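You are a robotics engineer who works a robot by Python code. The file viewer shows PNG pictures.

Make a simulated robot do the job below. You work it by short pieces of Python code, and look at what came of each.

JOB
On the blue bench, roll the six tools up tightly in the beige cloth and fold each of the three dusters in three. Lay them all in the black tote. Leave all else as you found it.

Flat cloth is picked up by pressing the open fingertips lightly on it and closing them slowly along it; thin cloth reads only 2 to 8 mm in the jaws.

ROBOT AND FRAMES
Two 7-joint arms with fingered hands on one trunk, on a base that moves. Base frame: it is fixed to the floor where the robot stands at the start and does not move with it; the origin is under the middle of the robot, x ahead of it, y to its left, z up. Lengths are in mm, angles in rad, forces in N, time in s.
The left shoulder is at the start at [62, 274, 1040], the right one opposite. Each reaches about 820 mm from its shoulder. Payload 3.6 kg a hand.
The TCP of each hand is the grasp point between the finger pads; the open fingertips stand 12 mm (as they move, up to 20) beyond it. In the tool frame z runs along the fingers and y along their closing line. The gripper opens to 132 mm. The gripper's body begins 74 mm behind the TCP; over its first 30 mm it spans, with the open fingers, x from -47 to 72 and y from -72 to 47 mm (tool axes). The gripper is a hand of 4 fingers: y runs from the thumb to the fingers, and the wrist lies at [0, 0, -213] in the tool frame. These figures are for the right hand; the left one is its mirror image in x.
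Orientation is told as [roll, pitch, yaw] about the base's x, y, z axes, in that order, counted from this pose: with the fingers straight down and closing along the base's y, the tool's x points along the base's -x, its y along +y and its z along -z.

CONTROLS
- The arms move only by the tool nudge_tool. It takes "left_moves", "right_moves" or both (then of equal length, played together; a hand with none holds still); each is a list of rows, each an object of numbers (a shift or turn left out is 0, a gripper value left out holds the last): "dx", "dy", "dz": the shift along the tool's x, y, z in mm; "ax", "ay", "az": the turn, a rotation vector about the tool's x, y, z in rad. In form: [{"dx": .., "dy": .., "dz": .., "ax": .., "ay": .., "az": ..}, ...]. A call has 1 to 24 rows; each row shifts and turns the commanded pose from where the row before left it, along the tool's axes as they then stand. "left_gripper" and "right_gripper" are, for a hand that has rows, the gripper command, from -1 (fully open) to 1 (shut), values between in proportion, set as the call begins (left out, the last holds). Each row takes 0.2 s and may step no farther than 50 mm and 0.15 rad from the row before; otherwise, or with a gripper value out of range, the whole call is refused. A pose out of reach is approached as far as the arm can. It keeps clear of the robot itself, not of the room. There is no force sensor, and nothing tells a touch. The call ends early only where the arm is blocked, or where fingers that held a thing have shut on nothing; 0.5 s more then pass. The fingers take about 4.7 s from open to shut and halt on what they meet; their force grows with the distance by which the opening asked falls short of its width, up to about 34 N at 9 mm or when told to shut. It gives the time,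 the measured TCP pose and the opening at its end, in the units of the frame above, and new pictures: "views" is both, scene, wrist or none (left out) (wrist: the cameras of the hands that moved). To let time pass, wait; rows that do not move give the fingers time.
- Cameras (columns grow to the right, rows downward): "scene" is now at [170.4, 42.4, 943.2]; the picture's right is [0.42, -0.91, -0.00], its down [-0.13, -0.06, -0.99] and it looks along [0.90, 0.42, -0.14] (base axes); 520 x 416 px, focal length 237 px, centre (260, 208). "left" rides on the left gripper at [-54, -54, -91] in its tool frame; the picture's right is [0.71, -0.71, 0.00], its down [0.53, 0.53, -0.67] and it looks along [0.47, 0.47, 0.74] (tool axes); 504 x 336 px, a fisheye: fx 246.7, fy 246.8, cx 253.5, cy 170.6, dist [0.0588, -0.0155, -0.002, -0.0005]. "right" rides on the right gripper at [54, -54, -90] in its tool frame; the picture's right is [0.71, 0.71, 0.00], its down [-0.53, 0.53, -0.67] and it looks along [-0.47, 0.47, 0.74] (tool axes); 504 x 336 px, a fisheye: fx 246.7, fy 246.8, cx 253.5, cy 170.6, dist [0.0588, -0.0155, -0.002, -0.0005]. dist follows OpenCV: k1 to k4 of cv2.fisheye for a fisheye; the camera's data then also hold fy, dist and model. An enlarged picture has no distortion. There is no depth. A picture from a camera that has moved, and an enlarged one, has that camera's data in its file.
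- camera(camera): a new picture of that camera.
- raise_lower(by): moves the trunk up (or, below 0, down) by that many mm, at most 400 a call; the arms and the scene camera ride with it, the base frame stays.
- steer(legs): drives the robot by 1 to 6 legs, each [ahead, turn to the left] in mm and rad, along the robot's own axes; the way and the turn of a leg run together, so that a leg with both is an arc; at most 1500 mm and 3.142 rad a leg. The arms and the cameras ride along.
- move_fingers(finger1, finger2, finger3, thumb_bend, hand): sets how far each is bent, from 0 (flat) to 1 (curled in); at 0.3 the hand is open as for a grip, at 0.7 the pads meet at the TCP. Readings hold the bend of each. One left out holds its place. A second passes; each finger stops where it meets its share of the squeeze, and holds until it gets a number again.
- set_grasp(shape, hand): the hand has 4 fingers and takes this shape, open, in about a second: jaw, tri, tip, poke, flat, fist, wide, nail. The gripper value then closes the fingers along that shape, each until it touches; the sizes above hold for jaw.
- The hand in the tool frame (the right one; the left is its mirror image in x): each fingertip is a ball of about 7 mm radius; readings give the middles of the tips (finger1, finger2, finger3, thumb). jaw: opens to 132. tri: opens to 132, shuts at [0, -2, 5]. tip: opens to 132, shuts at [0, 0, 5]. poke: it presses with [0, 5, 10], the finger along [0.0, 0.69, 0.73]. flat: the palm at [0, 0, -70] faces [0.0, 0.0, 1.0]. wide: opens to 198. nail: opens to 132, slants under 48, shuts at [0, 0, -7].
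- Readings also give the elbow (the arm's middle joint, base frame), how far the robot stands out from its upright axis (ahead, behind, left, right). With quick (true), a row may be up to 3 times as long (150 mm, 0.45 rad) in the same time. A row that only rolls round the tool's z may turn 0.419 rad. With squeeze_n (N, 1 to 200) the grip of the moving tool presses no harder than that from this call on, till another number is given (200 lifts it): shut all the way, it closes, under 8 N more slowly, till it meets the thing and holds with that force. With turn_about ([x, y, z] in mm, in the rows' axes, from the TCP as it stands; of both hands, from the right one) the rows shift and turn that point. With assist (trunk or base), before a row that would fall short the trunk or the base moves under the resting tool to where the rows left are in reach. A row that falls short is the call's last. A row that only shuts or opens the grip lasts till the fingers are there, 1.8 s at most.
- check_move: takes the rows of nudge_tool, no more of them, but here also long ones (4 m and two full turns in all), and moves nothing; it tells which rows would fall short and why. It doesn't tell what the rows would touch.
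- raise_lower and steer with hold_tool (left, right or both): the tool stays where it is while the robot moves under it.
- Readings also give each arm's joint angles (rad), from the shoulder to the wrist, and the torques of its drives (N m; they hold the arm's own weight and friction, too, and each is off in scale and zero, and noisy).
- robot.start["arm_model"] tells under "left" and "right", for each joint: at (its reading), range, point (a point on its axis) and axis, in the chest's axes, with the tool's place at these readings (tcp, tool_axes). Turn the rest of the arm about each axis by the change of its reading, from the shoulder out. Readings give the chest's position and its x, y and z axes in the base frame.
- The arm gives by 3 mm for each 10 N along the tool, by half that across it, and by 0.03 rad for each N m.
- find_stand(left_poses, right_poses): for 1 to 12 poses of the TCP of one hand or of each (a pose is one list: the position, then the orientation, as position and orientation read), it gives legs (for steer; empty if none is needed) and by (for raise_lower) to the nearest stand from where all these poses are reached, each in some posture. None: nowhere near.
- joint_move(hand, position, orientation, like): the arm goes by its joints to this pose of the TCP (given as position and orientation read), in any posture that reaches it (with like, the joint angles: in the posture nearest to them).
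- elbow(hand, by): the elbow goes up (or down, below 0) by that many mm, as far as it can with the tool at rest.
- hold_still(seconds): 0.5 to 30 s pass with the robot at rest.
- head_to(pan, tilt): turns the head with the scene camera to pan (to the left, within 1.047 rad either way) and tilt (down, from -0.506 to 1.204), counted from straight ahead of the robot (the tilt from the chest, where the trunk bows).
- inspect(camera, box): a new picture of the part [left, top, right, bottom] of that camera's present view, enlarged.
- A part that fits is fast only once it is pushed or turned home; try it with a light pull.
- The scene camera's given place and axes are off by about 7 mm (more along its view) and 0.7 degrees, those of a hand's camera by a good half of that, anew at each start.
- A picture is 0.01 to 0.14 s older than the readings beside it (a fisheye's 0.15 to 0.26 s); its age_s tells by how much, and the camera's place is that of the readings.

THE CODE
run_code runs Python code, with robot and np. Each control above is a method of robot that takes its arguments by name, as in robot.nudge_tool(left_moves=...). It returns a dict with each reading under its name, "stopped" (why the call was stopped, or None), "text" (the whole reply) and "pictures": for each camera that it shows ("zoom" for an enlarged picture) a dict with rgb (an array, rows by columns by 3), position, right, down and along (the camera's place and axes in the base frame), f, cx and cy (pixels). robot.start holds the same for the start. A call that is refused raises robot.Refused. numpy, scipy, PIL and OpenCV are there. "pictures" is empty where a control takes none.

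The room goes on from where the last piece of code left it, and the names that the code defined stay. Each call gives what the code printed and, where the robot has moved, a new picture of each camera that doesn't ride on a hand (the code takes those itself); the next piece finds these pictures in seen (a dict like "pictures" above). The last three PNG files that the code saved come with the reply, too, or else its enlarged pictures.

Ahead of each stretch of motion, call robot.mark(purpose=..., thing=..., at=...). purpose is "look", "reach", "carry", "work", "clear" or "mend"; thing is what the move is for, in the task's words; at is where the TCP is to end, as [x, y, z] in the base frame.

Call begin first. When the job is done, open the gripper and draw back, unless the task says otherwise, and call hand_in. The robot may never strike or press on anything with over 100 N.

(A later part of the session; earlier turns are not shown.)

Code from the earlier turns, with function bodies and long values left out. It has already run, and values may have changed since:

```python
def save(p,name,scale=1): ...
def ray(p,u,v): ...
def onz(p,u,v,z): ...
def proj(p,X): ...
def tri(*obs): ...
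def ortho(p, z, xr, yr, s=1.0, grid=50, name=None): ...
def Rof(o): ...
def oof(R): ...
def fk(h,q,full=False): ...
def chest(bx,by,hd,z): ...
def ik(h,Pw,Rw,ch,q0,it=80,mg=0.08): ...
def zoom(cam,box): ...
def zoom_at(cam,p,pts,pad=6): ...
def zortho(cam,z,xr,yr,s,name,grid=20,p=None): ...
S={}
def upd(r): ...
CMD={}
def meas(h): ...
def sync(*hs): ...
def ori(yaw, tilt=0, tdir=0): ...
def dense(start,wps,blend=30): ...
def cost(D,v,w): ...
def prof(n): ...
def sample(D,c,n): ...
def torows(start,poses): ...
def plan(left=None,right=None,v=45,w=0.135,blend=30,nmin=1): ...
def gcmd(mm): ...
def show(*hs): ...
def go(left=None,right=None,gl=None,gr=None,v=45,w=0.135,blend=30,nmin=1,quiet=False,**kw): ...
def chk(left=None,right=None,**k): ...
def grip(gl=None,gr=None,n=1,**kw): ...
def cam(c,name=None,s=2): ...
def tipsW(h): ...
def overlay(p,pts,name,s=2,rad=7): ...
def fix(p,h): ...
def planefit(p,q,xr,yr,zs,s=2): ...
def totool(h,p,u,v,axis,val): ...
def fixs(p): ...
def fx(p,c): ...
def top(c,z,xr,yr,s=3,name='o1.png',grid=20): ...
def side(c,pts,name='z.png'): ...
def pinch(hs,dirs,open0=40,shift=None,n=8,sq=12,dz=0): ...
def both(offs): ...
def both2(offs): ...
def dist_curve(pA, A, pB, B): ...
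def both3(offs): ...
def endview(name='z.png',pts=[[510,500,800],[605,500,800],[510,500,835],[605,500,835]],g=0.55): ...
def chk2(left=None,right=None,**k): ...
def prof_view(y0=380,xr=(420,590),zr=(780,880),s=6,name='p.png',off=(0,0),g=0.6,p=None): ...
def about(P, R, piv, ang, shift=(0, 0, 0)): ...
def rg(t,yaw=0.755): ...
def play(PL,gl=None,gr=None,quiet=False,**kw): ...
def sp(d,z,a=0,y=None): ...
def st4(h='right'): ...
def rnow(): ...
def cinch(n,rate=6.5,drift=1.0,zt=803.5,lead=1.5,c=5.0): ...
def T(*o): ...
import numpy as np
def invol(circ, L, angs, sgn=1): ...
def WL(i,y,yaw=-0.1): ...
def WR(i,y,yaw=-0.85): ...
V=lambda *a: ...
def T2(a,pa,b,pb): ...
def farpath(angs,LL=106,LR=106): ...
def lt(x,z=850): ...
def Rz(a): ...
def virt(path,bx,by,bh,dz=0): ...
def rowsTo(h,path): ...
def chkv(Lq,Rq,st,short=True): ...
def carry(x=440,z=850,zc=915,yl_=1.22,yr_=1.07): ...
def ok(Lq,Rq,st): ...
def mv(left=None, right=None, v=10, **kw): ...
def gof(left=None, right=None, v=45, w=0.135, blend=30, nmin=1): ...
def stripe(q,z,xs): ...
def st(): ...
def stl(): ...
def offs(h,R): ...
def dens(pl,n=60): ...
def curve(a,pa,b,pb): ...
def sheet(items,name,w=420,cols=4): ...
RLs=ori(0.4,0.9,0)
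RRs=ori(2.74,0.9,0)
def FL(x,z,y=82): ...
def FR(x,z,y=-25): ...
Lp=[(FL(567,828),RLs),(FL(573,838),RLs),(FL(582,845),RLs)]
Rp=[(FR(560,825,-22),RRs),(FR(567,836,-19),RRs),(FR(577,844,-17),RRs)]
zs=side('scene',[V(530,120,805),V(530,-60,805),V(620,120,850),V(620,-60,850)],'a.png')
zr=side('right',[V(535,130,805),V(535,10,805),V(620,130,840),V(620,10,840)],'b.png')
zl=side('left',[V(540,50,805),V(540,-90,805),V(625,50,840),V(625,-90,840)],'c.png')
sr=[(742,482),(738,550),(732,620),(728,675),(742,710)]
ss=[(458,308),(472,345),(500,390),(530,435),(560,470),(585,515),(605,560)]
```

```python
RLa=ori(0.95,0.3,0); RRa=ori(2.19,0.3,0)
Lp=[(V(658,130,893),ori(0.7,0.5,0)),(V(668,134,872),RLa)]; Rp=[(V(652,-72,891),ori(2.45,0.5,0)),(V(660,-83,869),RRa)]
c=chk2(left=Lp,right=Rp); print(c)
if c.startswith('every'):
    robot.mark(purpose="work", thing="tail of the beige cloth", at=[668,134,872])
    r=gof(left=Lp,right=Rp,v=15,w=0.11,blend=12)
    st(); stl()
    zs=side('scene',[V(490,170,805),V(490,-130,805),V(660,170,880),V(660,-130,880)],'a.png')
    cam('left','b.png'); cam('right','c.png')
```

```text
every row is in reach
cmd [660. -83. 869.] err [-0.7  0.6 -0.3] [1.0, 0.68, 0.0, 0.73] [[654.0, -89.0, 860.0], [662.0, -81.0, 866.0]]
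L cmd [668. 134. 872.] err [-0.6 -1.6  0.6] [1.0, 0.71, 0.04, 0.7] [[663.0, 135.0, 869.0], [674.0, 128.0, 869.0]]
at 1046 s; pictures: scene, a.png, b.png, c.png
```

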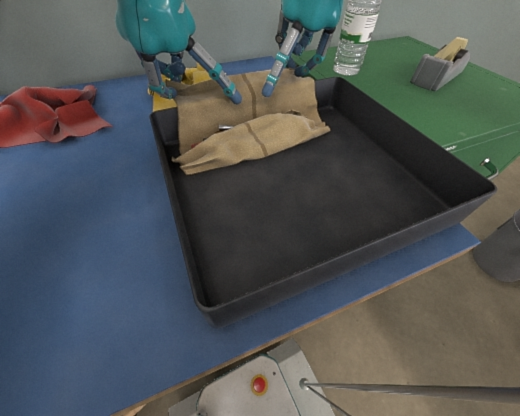

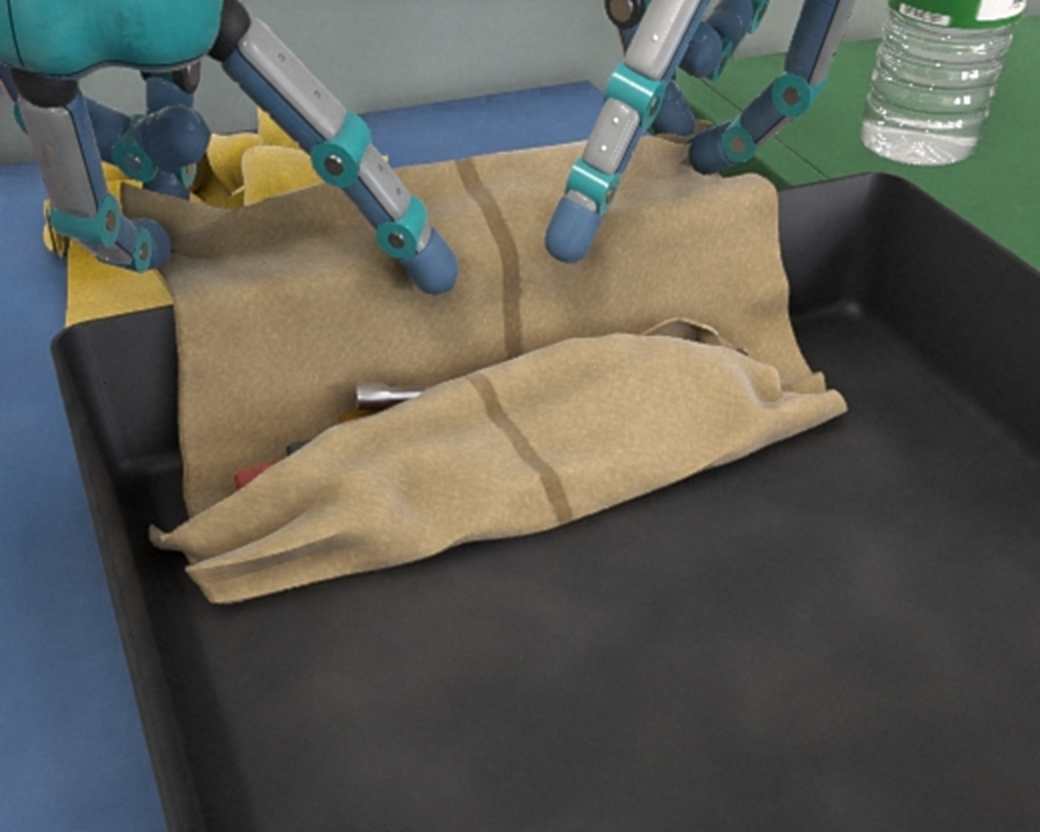

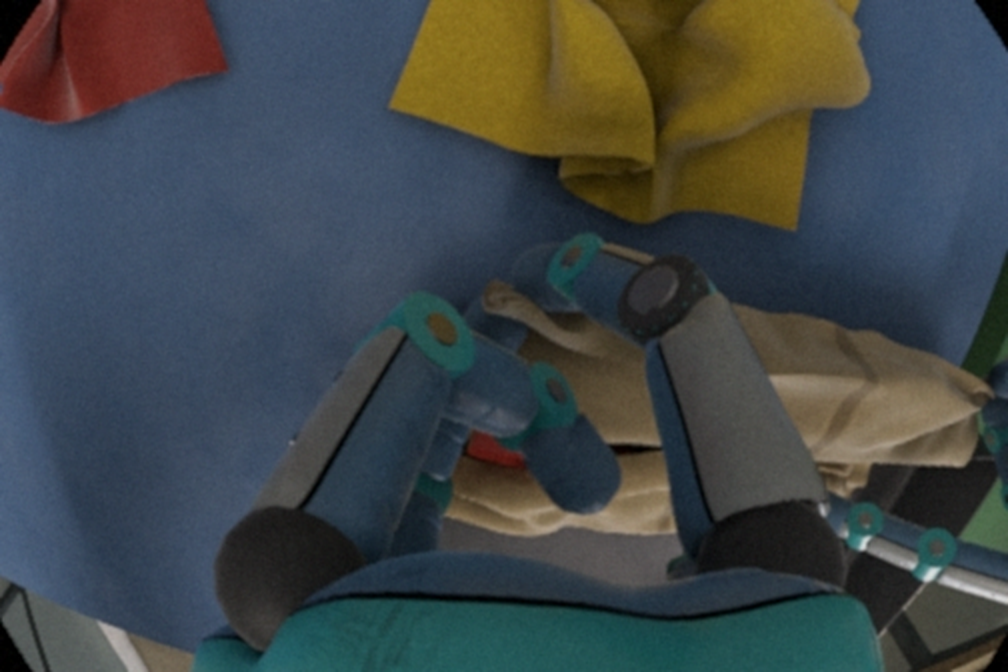

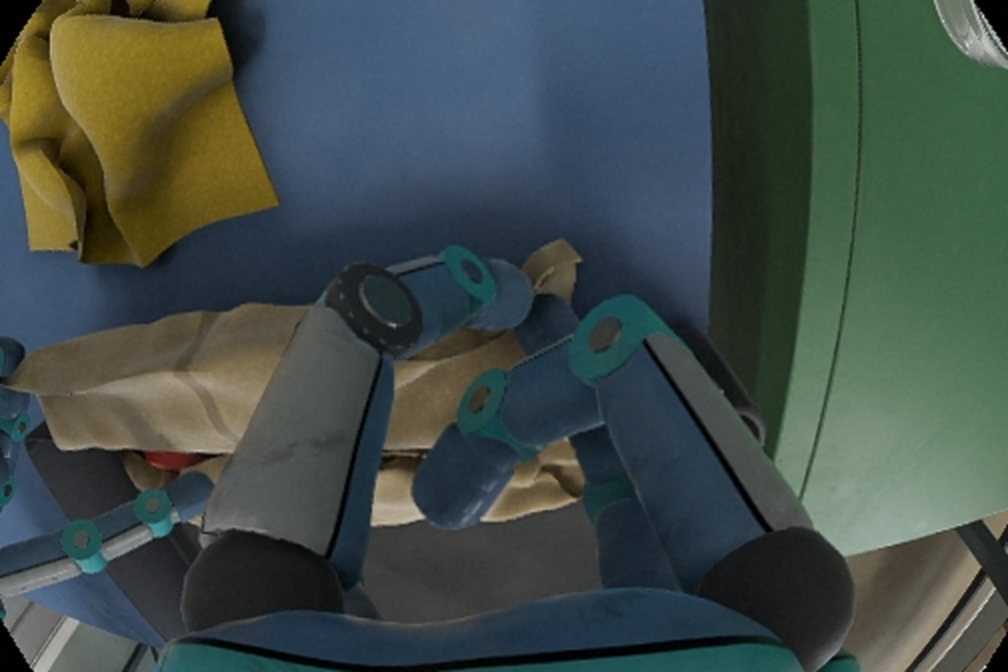

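```python
robot.mark(purpose="clear", thing="tail of the beige cloth", at=[650,130,905])
upd(robot.move_fingers(finger2=0.58,thumb_bend=0.58,hand='left')); upd(robot.move_fingers(finger2=0.58,thumb_bend=0.58,hand='right'))
r=gof(left=[V(670,134,895),(V(640,122,918),ori(0.6,0.6,0))],right=[V(662,-83,892),(V(636,-65,916),ori(2.55,0.6,0))],v=20,w=0.11,blend=12)
st(); stl()
zs=side('scene',[V(490,170,805),V(490,-130,805),V(660,170,880),V(660,-130,880)],'a.png')
top('right',830,(500,680),(-130,180),3,'b.png'); top('left',830,(500,680),(-130,180),3,'c.png')
```

```text
cmd [636. -65. 916.] err [-0.3  0.2 -0.7] [1.0, 0.57, 0.0, 0.57] [[625.0, -88.0, 903.0], [652.0, -42.0, 920.0]]
L cmd [640. 122. 918.] err [-0.6 -1.   0.7] [1.0, 0.57, 0.04, 0.57] [[629.0, 145.0, 905.0], [656.0, 99.0, 925.0]]
at 1051 s; pictures: scene, a.png, b.png, c.png
```

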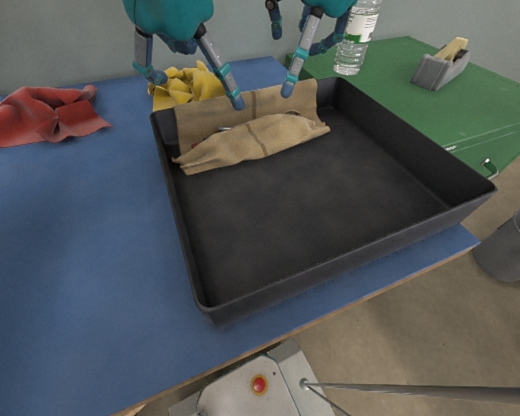

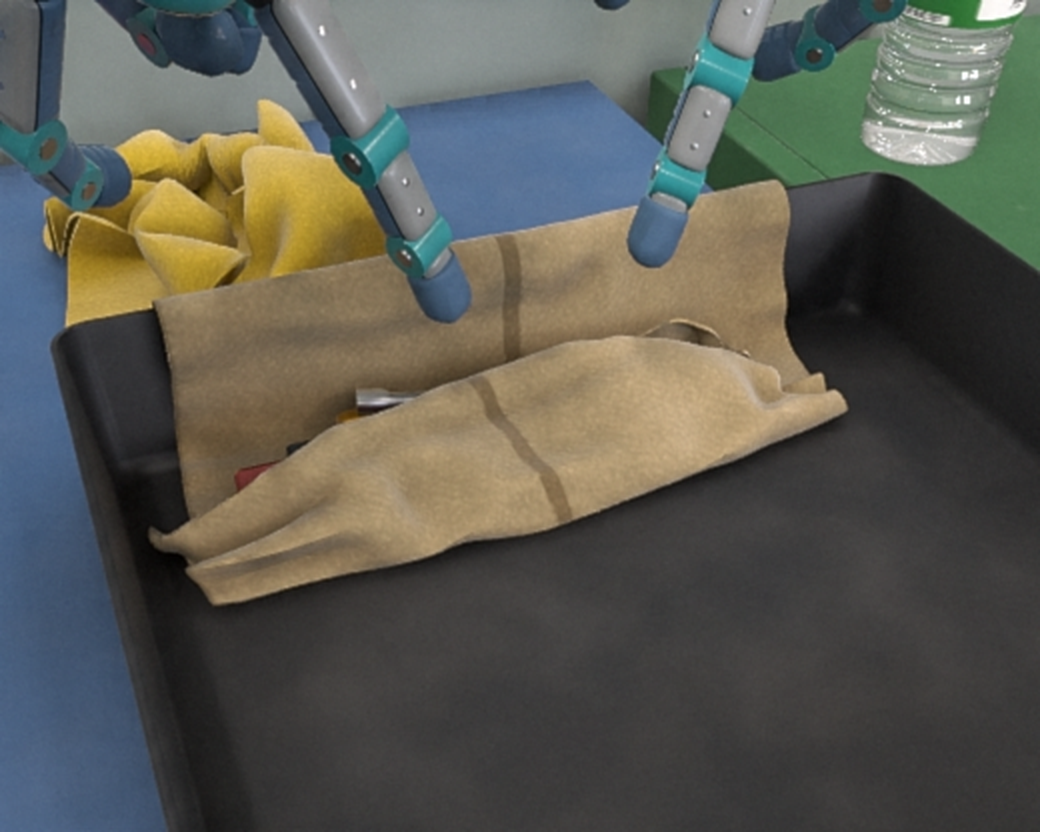

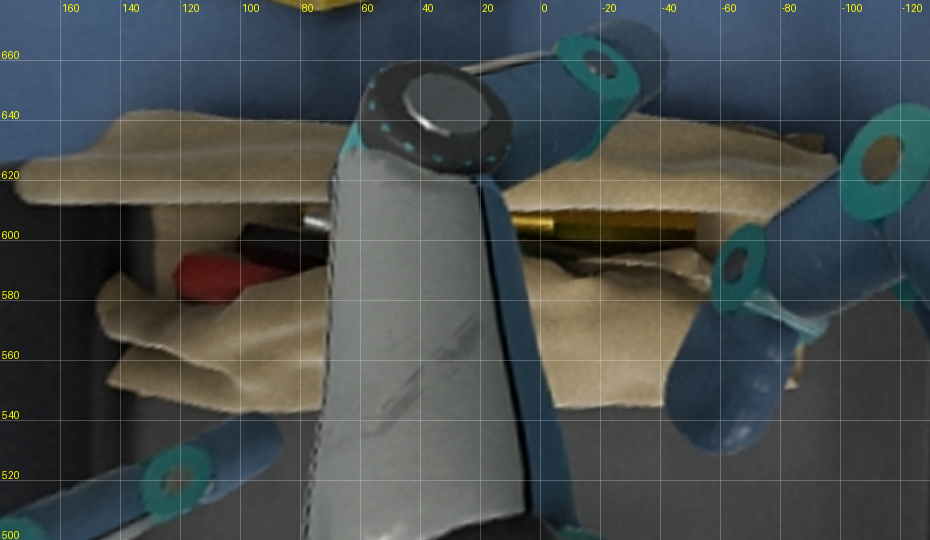

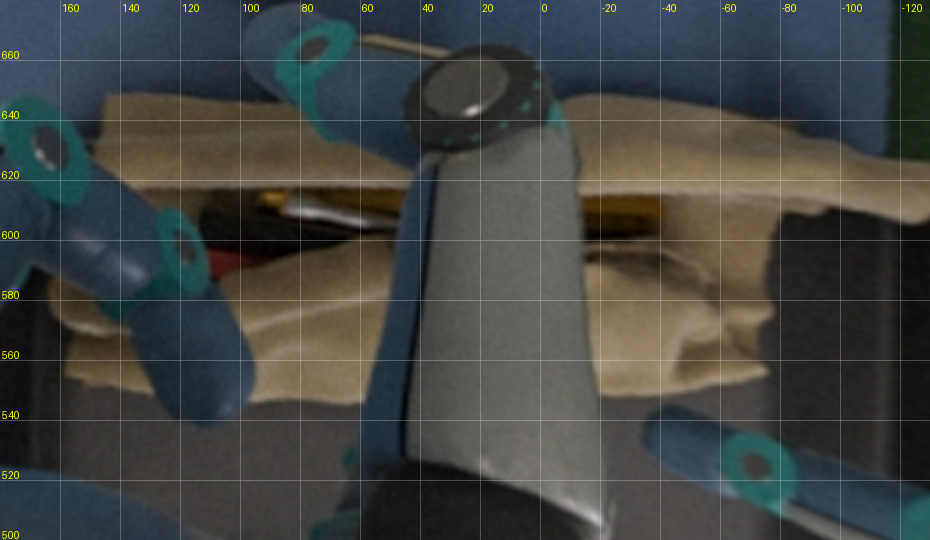

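```python
RLs=ori(0.4,0.85,0); RRs=ori(2.74,0.85,0)
oL=RLs@np.array(S['left_fingertips'][2]); oR=RRs@np.array(S['right_fingertips'][2]); print(oL,oR)
def FL(x,z,y=74): return V(x,y,z)-oL
def FR(x,z,y=-8): return V(x,y,z)-oR
def defl():
    a=tipsW('left')[2]-(CMD['left'][0]+oL); b=tipsW('right')[2]-(CMD['right'][0]+oR)
    print('L',(CMD['left'][0]+oL).round(1),a.round(1),S['left_bend'][2],' R',(CMD['right'][0]+oR).round(1),b.round(1),S['right_bend'][2]); return a,b
Lp=[(FL(530,845),RLs),(FL(524,822),RLs),(FL(532,813),RLs)]
Rp=[(FR(526,843),RRs),(FR(520,820),RRs),(FR(527,811.5),RRs)]
c=chk2(left=Lp+[FL(565,832),FL(605,848)],right=Rp+[FR(560,830),FR(598,846)]); print(c)
if c.startswith('every'):
    robot.mark(purpose="work", thing="beige cloth with the six tools", at=FL(562,829).round().tolist())
    gof(left=Lp,right=Rp,v=18,w=0.11,blend=8); defl()
    gof(left=[FL(546,819),FL(562,829)],right=[FR(540,817),FR(555,827)],v=6,blend=6); defl()
    zs=side('scene',[V(500,170,805),V(500,-110,805),V(640,170,860),V(640,-110,860)],'a.png')
    top('right',830,(500,660),(-130,180),3,'b.png'); top('left',830,(500,660),(-130,180),3,'c.png')
```

```text
[-66.993 -37.079 -59.593] [-69.855  39.063 -60.73 ]
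every row is in reach
L [532.  74. 813.] [-1.1 -1.   1.4] 0.04  R [527.   -8.  811.5] [-1.1 -0.5 -1.3] 0.0
L [562.  74. 829.] [-2.6 -2.2 -0.8] 0.0  R [555.  -8. 827.] [-1.  -0.3 -1.1] 0.0
at 1055 s; pictures: scene, a.png, b.png, c.png
```

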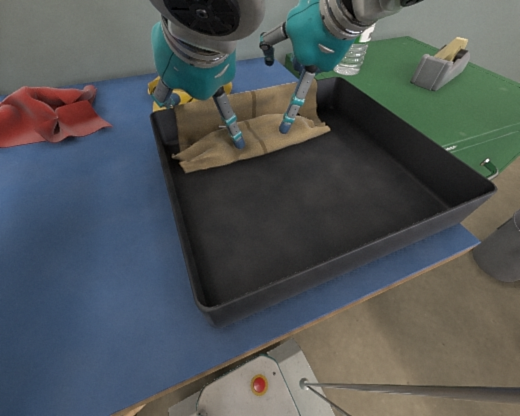

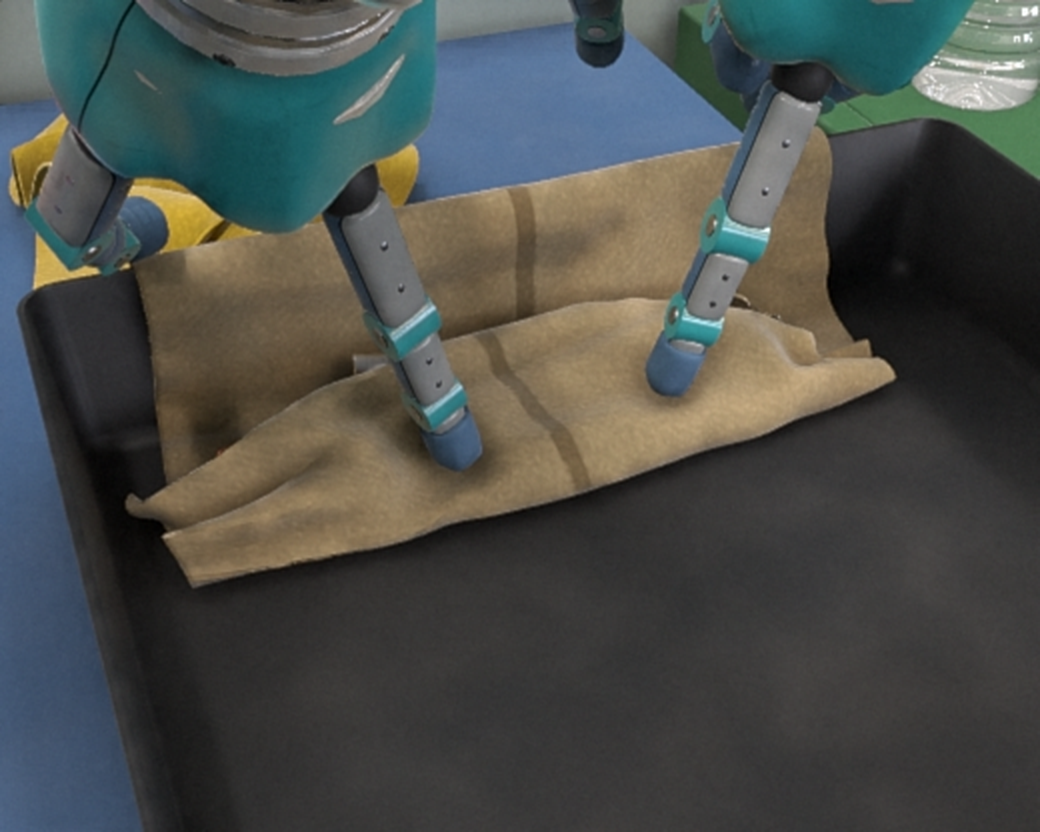

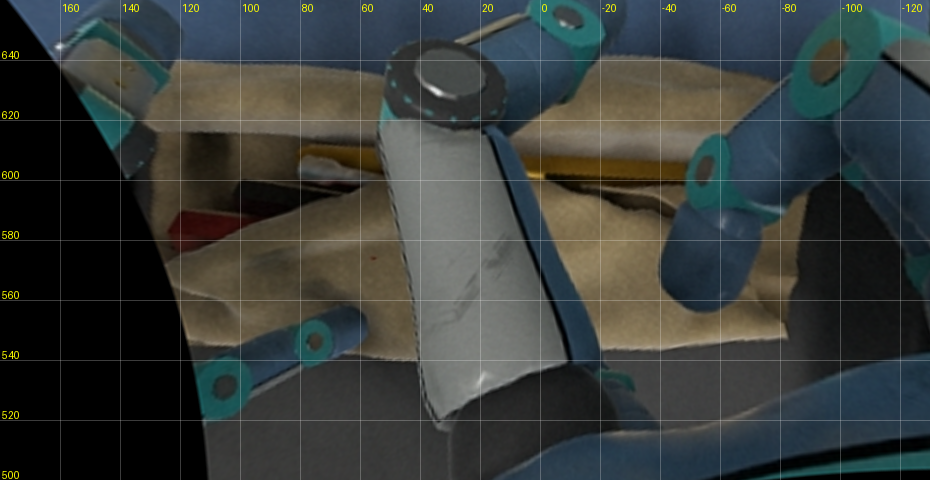

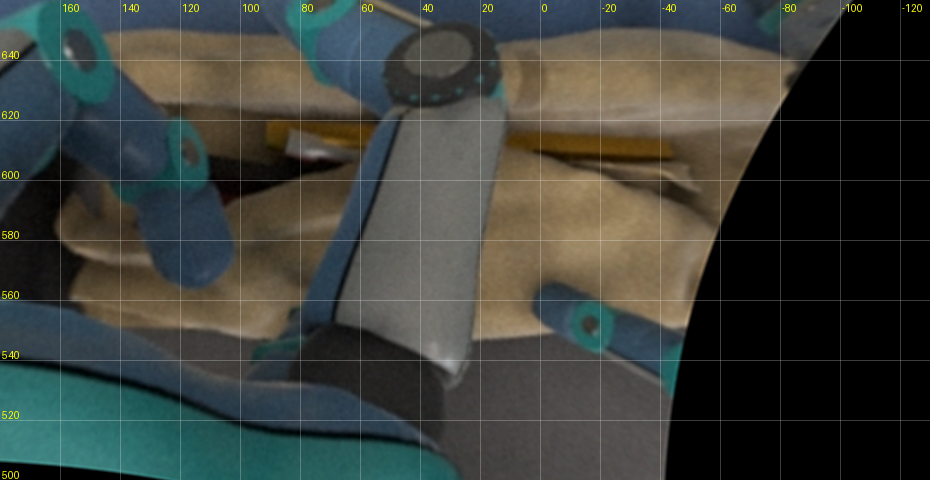

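```python
robot.mark(purpose="work", thing="slack fold of the beige cloth", at=FL(555,816).round().tolist())
gof(left=[FL(556,829)],v=6); defl()
gof(left=[FL(555,823)],v=4); a,b=defl()
if a[2]<2.5:
    gof(left=[FL(555,817)],v=4); defl()
zs=side('scene',[V(520,130,805),V(520,-60,805),V(620,130,850),V(620,-60,850)],'a.png')
zr=side('right',[V(525,130,805),V(525,30,805),V(620,130,840),V(620,30,840)],'b.png')
```

```text
L [556.  74. 829.] [-2.8 -2.8 -0.9] 0.0  R [555.  -8. 827.] [-1.4 -0.2 -1.3] 0.0
L [555.  74. 823.] [-2.5 -2.  -0.8] 0.0  R [555.  -8. 827.] [-1.3 -0.2 -1.3] 0.0
L [555.  74. 817.] [-3.9 -2.9  2.5] 0.0  R [555.  -8. 827.] [ 4.  -0.9  0.6] 0.07
at 1059 s; pictures: scene, a.png, b.png
```

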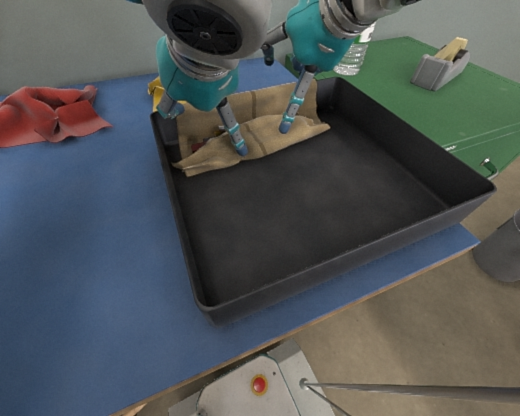

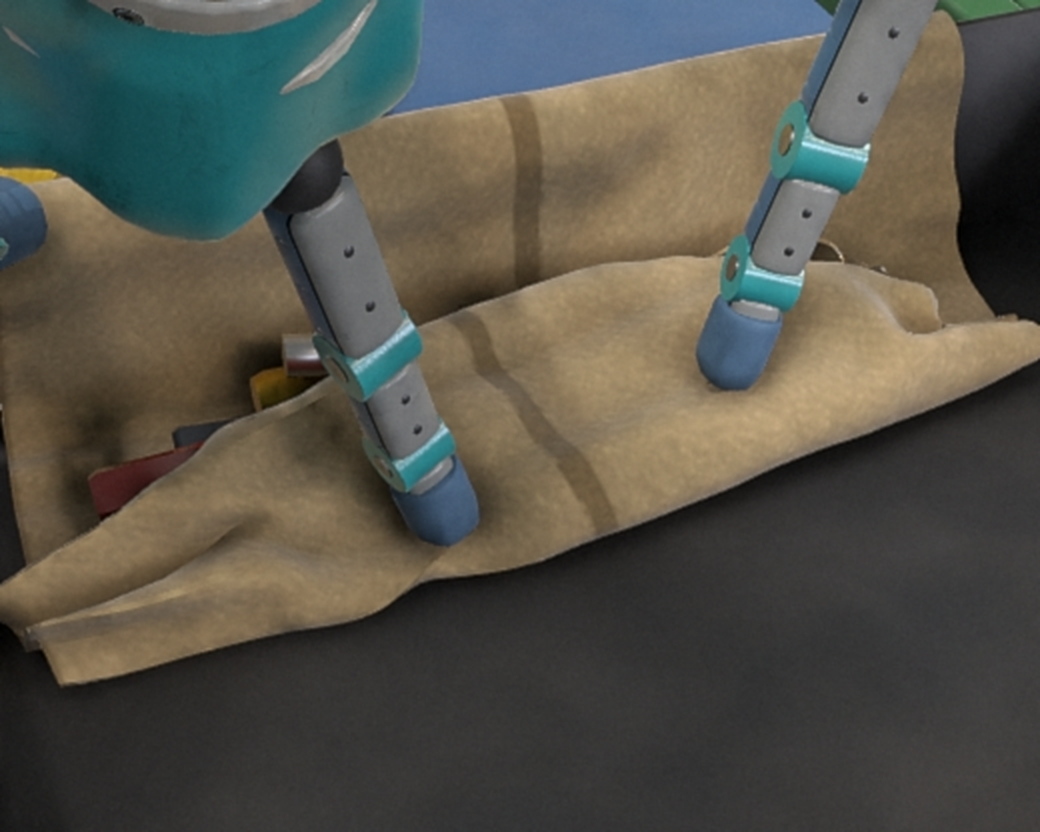

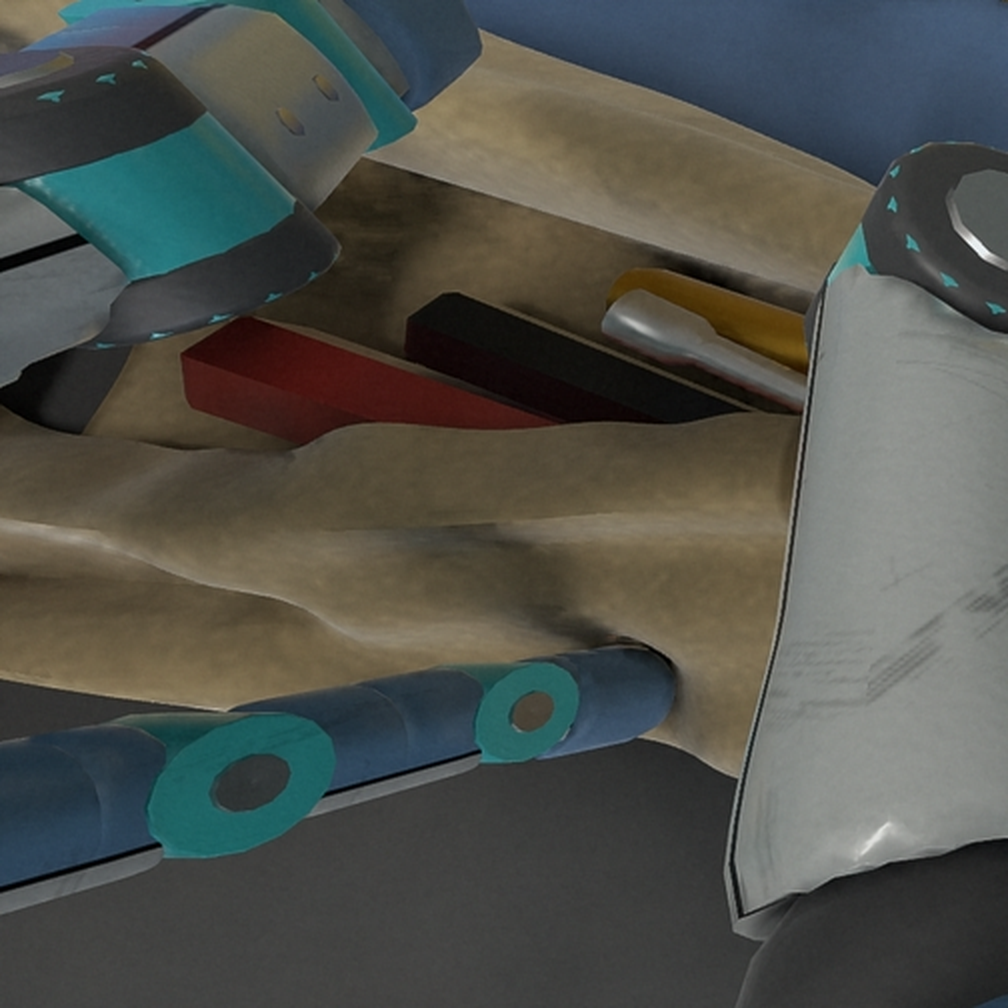

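```python
oL=RLs@np.array([98,0,-11.8]); oR=RRs@np.array([-98.4,0,-11.4])
def tipcmd(h): return CMD[h][0]+(oL if h=='left' else oR)
def dz(h): return (tipsW(h)[2]-tipcmd(h))-np.array([-2.0,-1.5,-0.6] if h=='left' else [-1.2,-0.3,-1.0])
def step(tl=None,tr=None,v=8):
    return gof(left=None if tl is None else [np.array(tl,float)-oL],right=None if tr is None else [np.array(tr,float)-oR],v=v,blend=4)
def land(hs,target=2.0,zmin=815):
    for i in range(8):
        t={h:tipcmd(h) for h in hs if dz(h)[2]<target-0.6 and tipcmd(h)[2]>zmin}
        if not t: break
        for h in t: t[h][2]-=2.5 if dz(h)[2]<0.7 else 1.2
        step(t.get('left'),t.get('right'))
    print('landed',[(h,tipcmd(h).round(1).tolist(),dz(h).round(1).tolist(),S[h+'_bend'][2]) for h in hs])
def drag(hs,xend,dx=5,target=2.2):
    while True:
        t={h:tipcmd(h) for h in hs if tipcmd(h)[0]<xend[h]-0.5}
        if not t: break
        for h in t:
            d=dz(h); e=np.hypot(min(d[0],0)*0.7,max(d[2],0))-target
            t[h][0]=min(t[h][0]+dx,xend[h]); t[h][2]+=np.clip(e,-2.0,4.0)
        step(t.get('left'),t.get('right'))
        print([(h[0],tipcmd(h)[[0,2]].round(1).tolist(),dz(h)[[0,2]].round(1).tolist(),S[h+'_bend'][2]) for h in hs])
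robot.mark(purpose="work", thing="beige cloth with the six tools", at=(V(600,74,840)-oL).round().tolist())
gof(left=[V(556,74,830)-oL,V(566,74,838)-oL,V(575,74,836)-oL],right=[V(556,-8,835)-oR,V(566,-8,840)-oR,V(571,-8,840)-oR],v=9,blend=4)
upd(robot.move_fingers(finger3=0,hand='right'))
land(['left','right'])
zs=side('scene',[V(520,130,805),V(520,-60,805),V(620,130,850),V(620,-60,850)],'a.png')
```

```text
landed [('left', [575.0, 74.0, 824.9], [0.0, -0.2, 0.5], 0.0), ('right', [571.0, -8.0, 825.0], [0.9, -0.2, 0.7], 0.0)]
at 1067 s; pictures: scene, a.png
```

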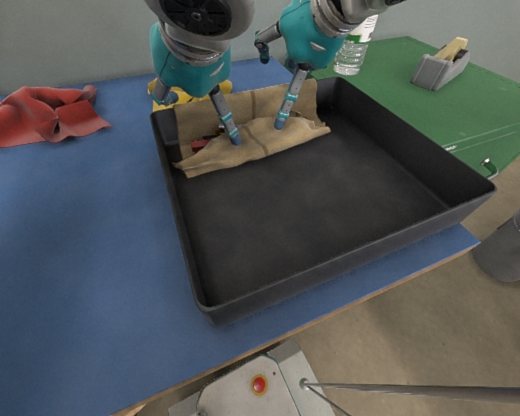

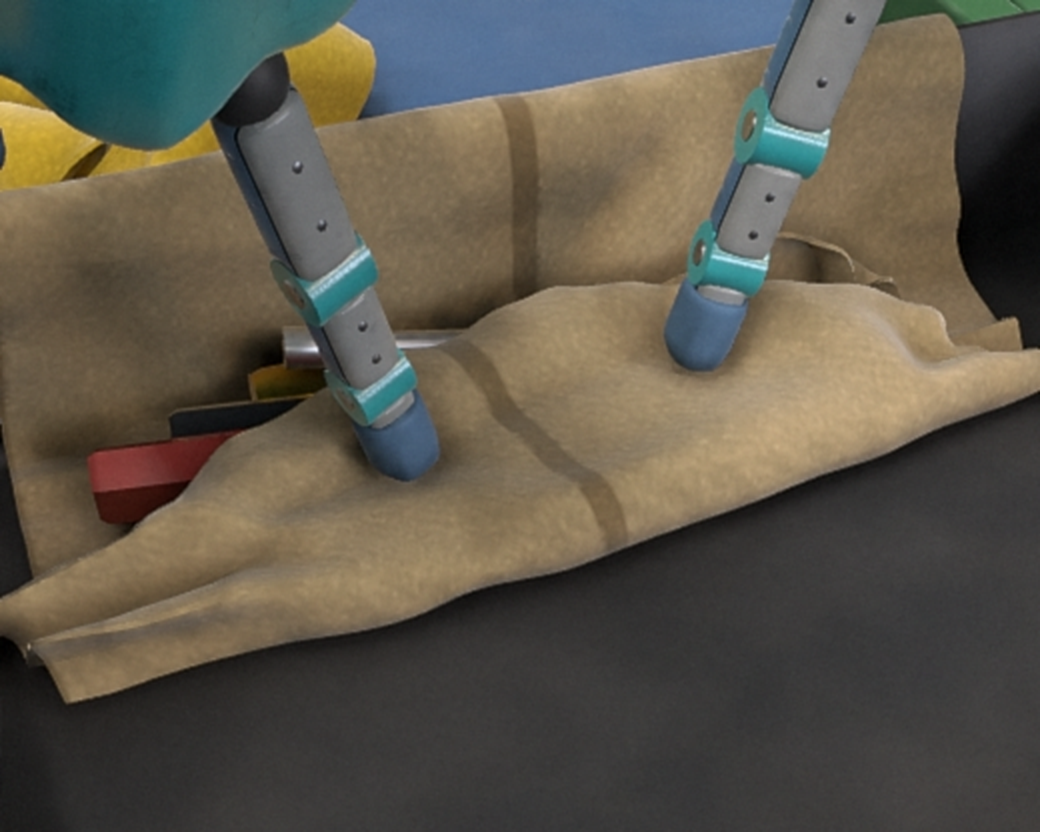

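```python
for (xl,zl_,xr,zr_) in [(583,826,578,826),(591,829,585,829),(598,834,591,834)]:
    step(V(xl,74,zl_),V(xr,-8,zr_),v=5)
    print([(h[0],tipcmd(h)[[0,2]].round(1).tolist(),dz(h)[[0,2]].round(1).tolist(),S[h+'_bend'][2]) for h in ('left','right')])
    if max(np.linalg.norm(dz(h)) for h in ('left','right'))>5: break
zs=side('scene',[V(500,170,805),V(500,-110,805),V(640,170,860),V(640,-110,860)],'a.png')
top('right',830,(500,660),(-130,180),3,'b.png'); top('left',830,(500,660),(-130,180),3,'c.png')
```

```text
[('l', [583.0, 826.0], [-2.4, 1.3], 0.0), ('r', [578.0, 826.0], [1.4, 0.3], 0.0)]
[('l', [591.0, 829.0], [0.9, 1.7], 0.0), ('r', [585.0, 829.0], [1.5, -0.0], 0.0)]
[('l', [598.0, 834.0], [0.5, 0.9], 0.0), ('r', [591.0, 834.0], [1.2, 0.3], 0.0)]
at 1071 s; pictures: scene, a.png, b.png, c.png
```

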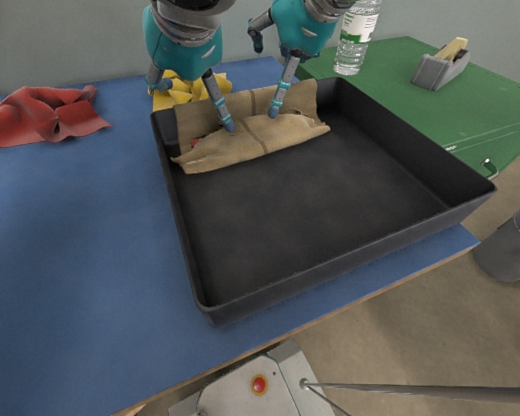

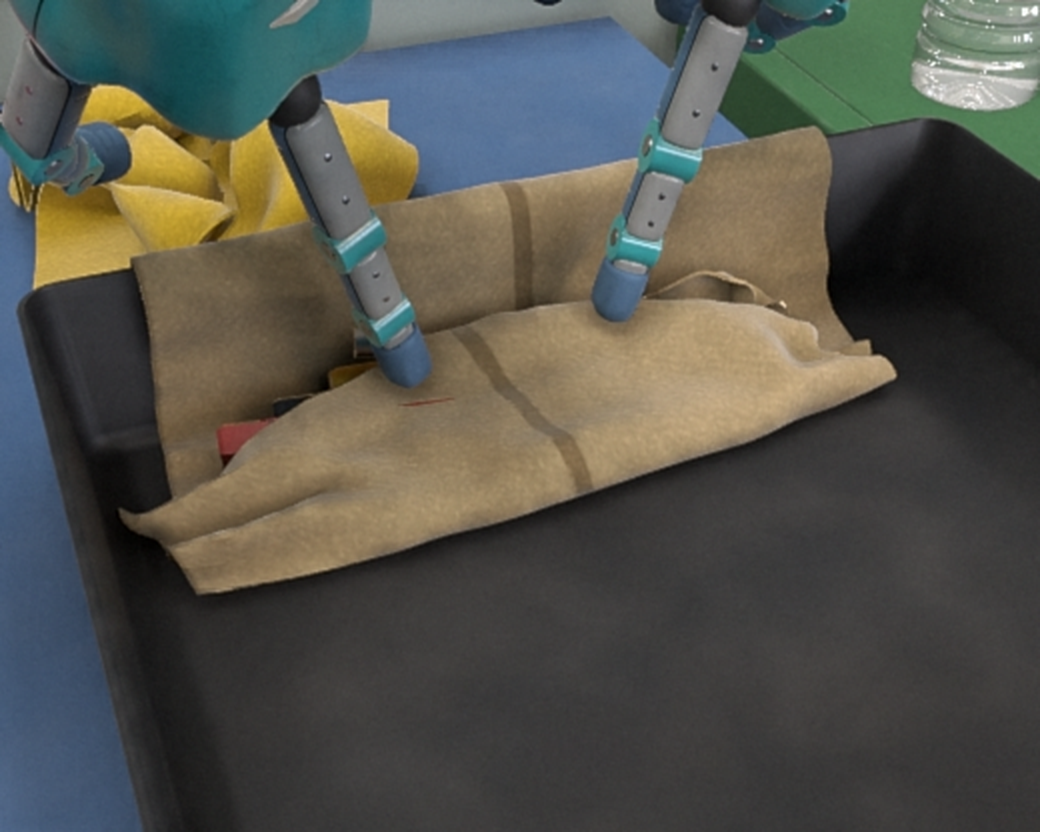

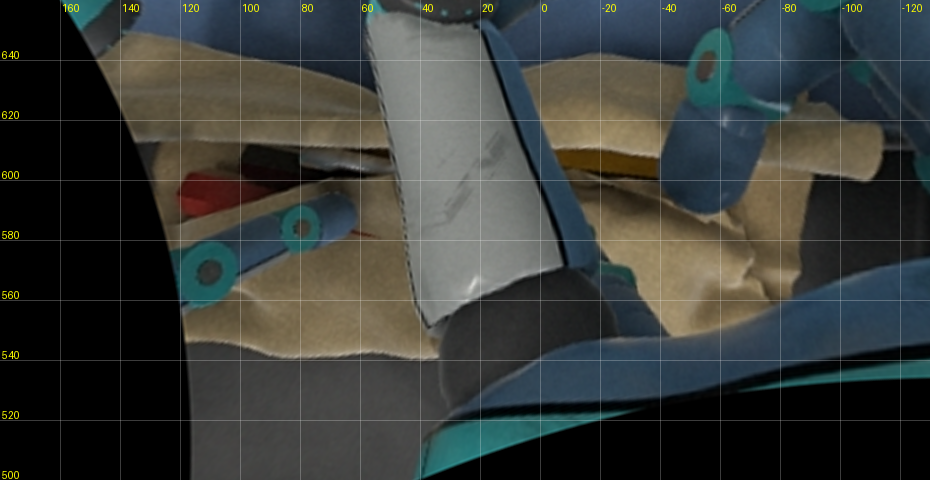

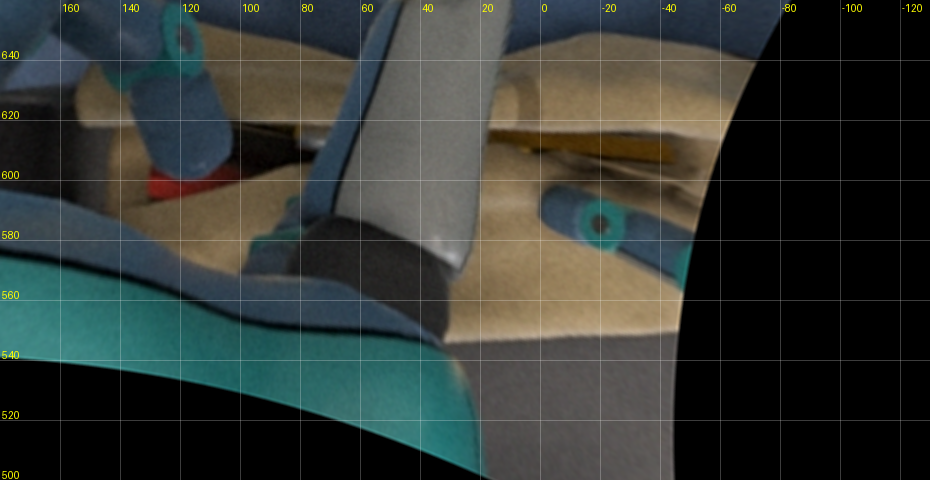

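```python
RLp=ori(1.35,0.25,0); RRp=ori(1.35,0.25,0)
Lp=[CMD['left'][0]+V(-6,0,20),(V(610,132,905),ori(0.9,0.5,0)),(V(575,136,880),RLp)]
Rp=[CMD['right'][0]+V(-6,0,20),(V(610,-62,908),ori(2.05,0.5,0)),(V(578,-66,885),RRp)]
c=chk2(left=Lp,right=Rp); print(c)
if c.startswith('every'):
    robot.mark(purpose="mend", thing="flap of the beige cloth", at=[575,136,880])
    gof(left=Lp,right=Rp,v=25,w=0.135,blend=15)
    zs=side('scene',[V(520,170,805),V(520,-110,805),V(630,170,850),V(630,-110,850)],'a.png')
    zl=side('left',[V(535,175,805),V(535,80,805),V(625,175,830),V(625,80,830)],'b.png')
    zr=side('right',[V(535,-105,805),V(535,-10,805),V(620,-105,830),V(620,-10,830)],'c.png')
```

```text
every row is in reach
at 1074 s; pictures: scene, a.png, b.png, c.png
```

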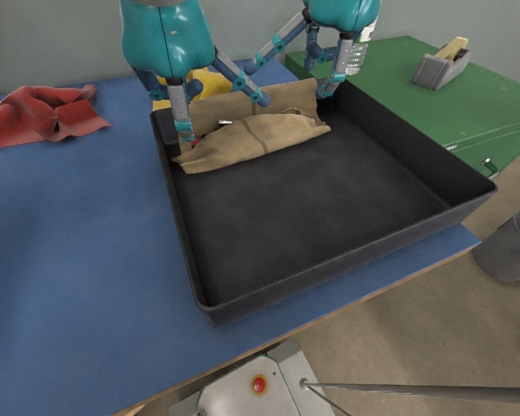

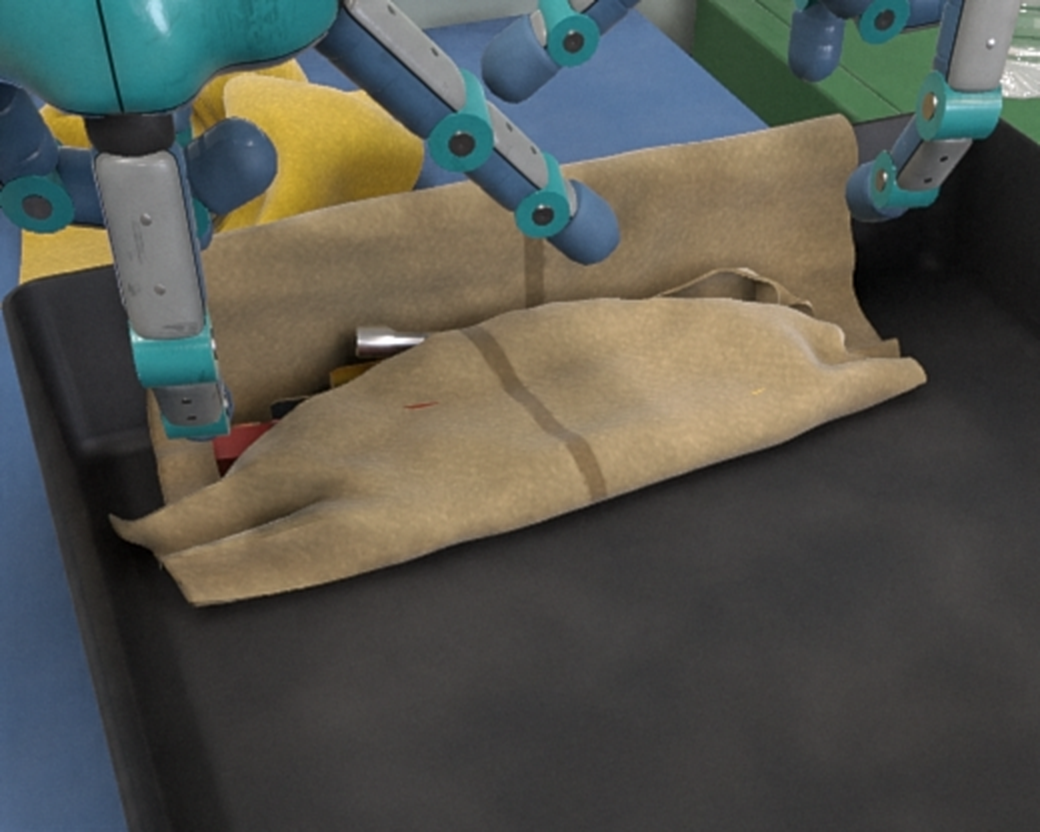

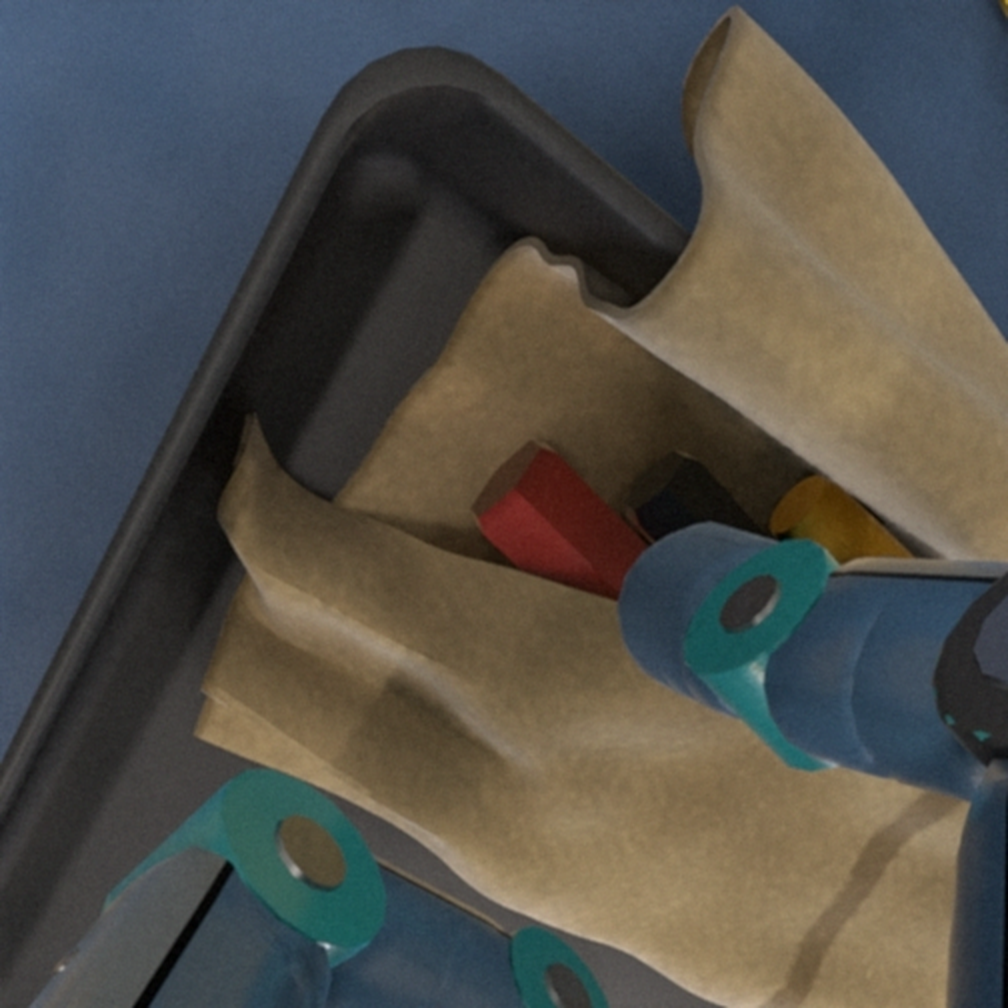

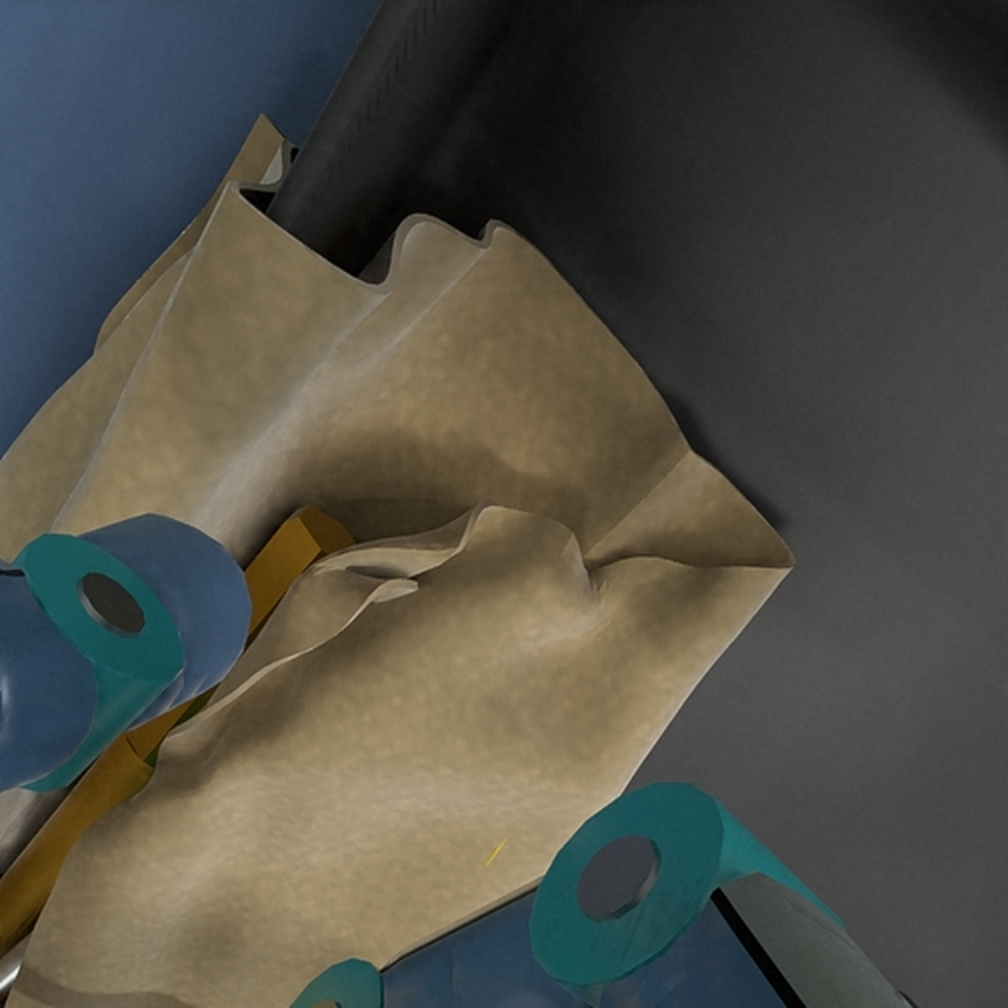

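```python
print('Lcorner',T2(zs,(108,515),zl,(252,415)))
print('Lnose',T2(zs,(198,603),zl,(197,735)),'ridge',T2(zs,(160,555),zl,(205,690)))
print('red',T2(zs,(214,437),zl,(478,515)),'redspot')
print('edgeL'); curve(zl,[(290,480),(360,515),(440,548),(520,570),(610,600)],zs,[(108,515),(135,520),(175,503),(220,480),(250,445),(295,407)])
print('hem',T2(zs,(742,269),zr,(378,595)),T2(zs,(742,269),zr,(320,568)))
print('hem end',T2(zs,(778,285),zr,(415,585)),T2(zs,(808,306),zr,(460,548)))
print('bump',T2(zs,(838,328),zr,(575,540)),T2(zs,(812,318),zr,(490,508)))
print('Rnose',T2(zs,(925,375),zr,(792,565)),'yellow',T2(zs,(758,391),zr,(496,852)))
top('left',820,(520,650),(60,200),6,'a.png'); top('right',825,(520,650),(-120,20),6,'b.png')
```

```text
Lcorner (array([590.2, 169.6, 811.3]), [1.6, 1.6])
Lnose (array([541.9, 155.5, 811.1]), [1.7, 1.7]) ridge (array([553.2, 159.7, 821.6]), [0.8, 0.8])
red (array([595.8, 134.8, 822.9]), [3.3, 3.3]) redspot
edgeL
(290, 480) [585.  162.4 811.7] [0.0, 0.0] [131. 519.]
(360, 515) [585.8 151.1 812. ] [0.0, 0.0] [168. 506.]
(440, 548) [587.8 138.5 813.4] [0.1, 0.1] [206. 487.]
(520, 570) [591.5 126.9 817.2] [0.0, 0.0] [238. 459.]
(610, 600) [595.2 113.8 822.7] [0.1, 0.1] [273. 425.]
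hem (array([595.5, -55.3, 830.2]), [4.9, 4.9]) (array([601.9, -55.6, 828.5]), [1.4, 1.4])
hem end (array([589.5, -61.9, 827.7]), [1.0, 1.0]) (array([585.4, -69.7, 821.3]), [1.5, 1.5])
bump (array([574. , -77.4, 816.6]), [0.5, 0.5]) (array([585.8, -73.9, 815.1]), [0.3, 0.3])
Rnose (array([545.7, -92.7, 811.2]), [0.8, 0.8]) yellow (array([551.7, -30.8, 819.4]), [0.5, 0.5])
at 1074 s; pictures: a.png, b.png
```

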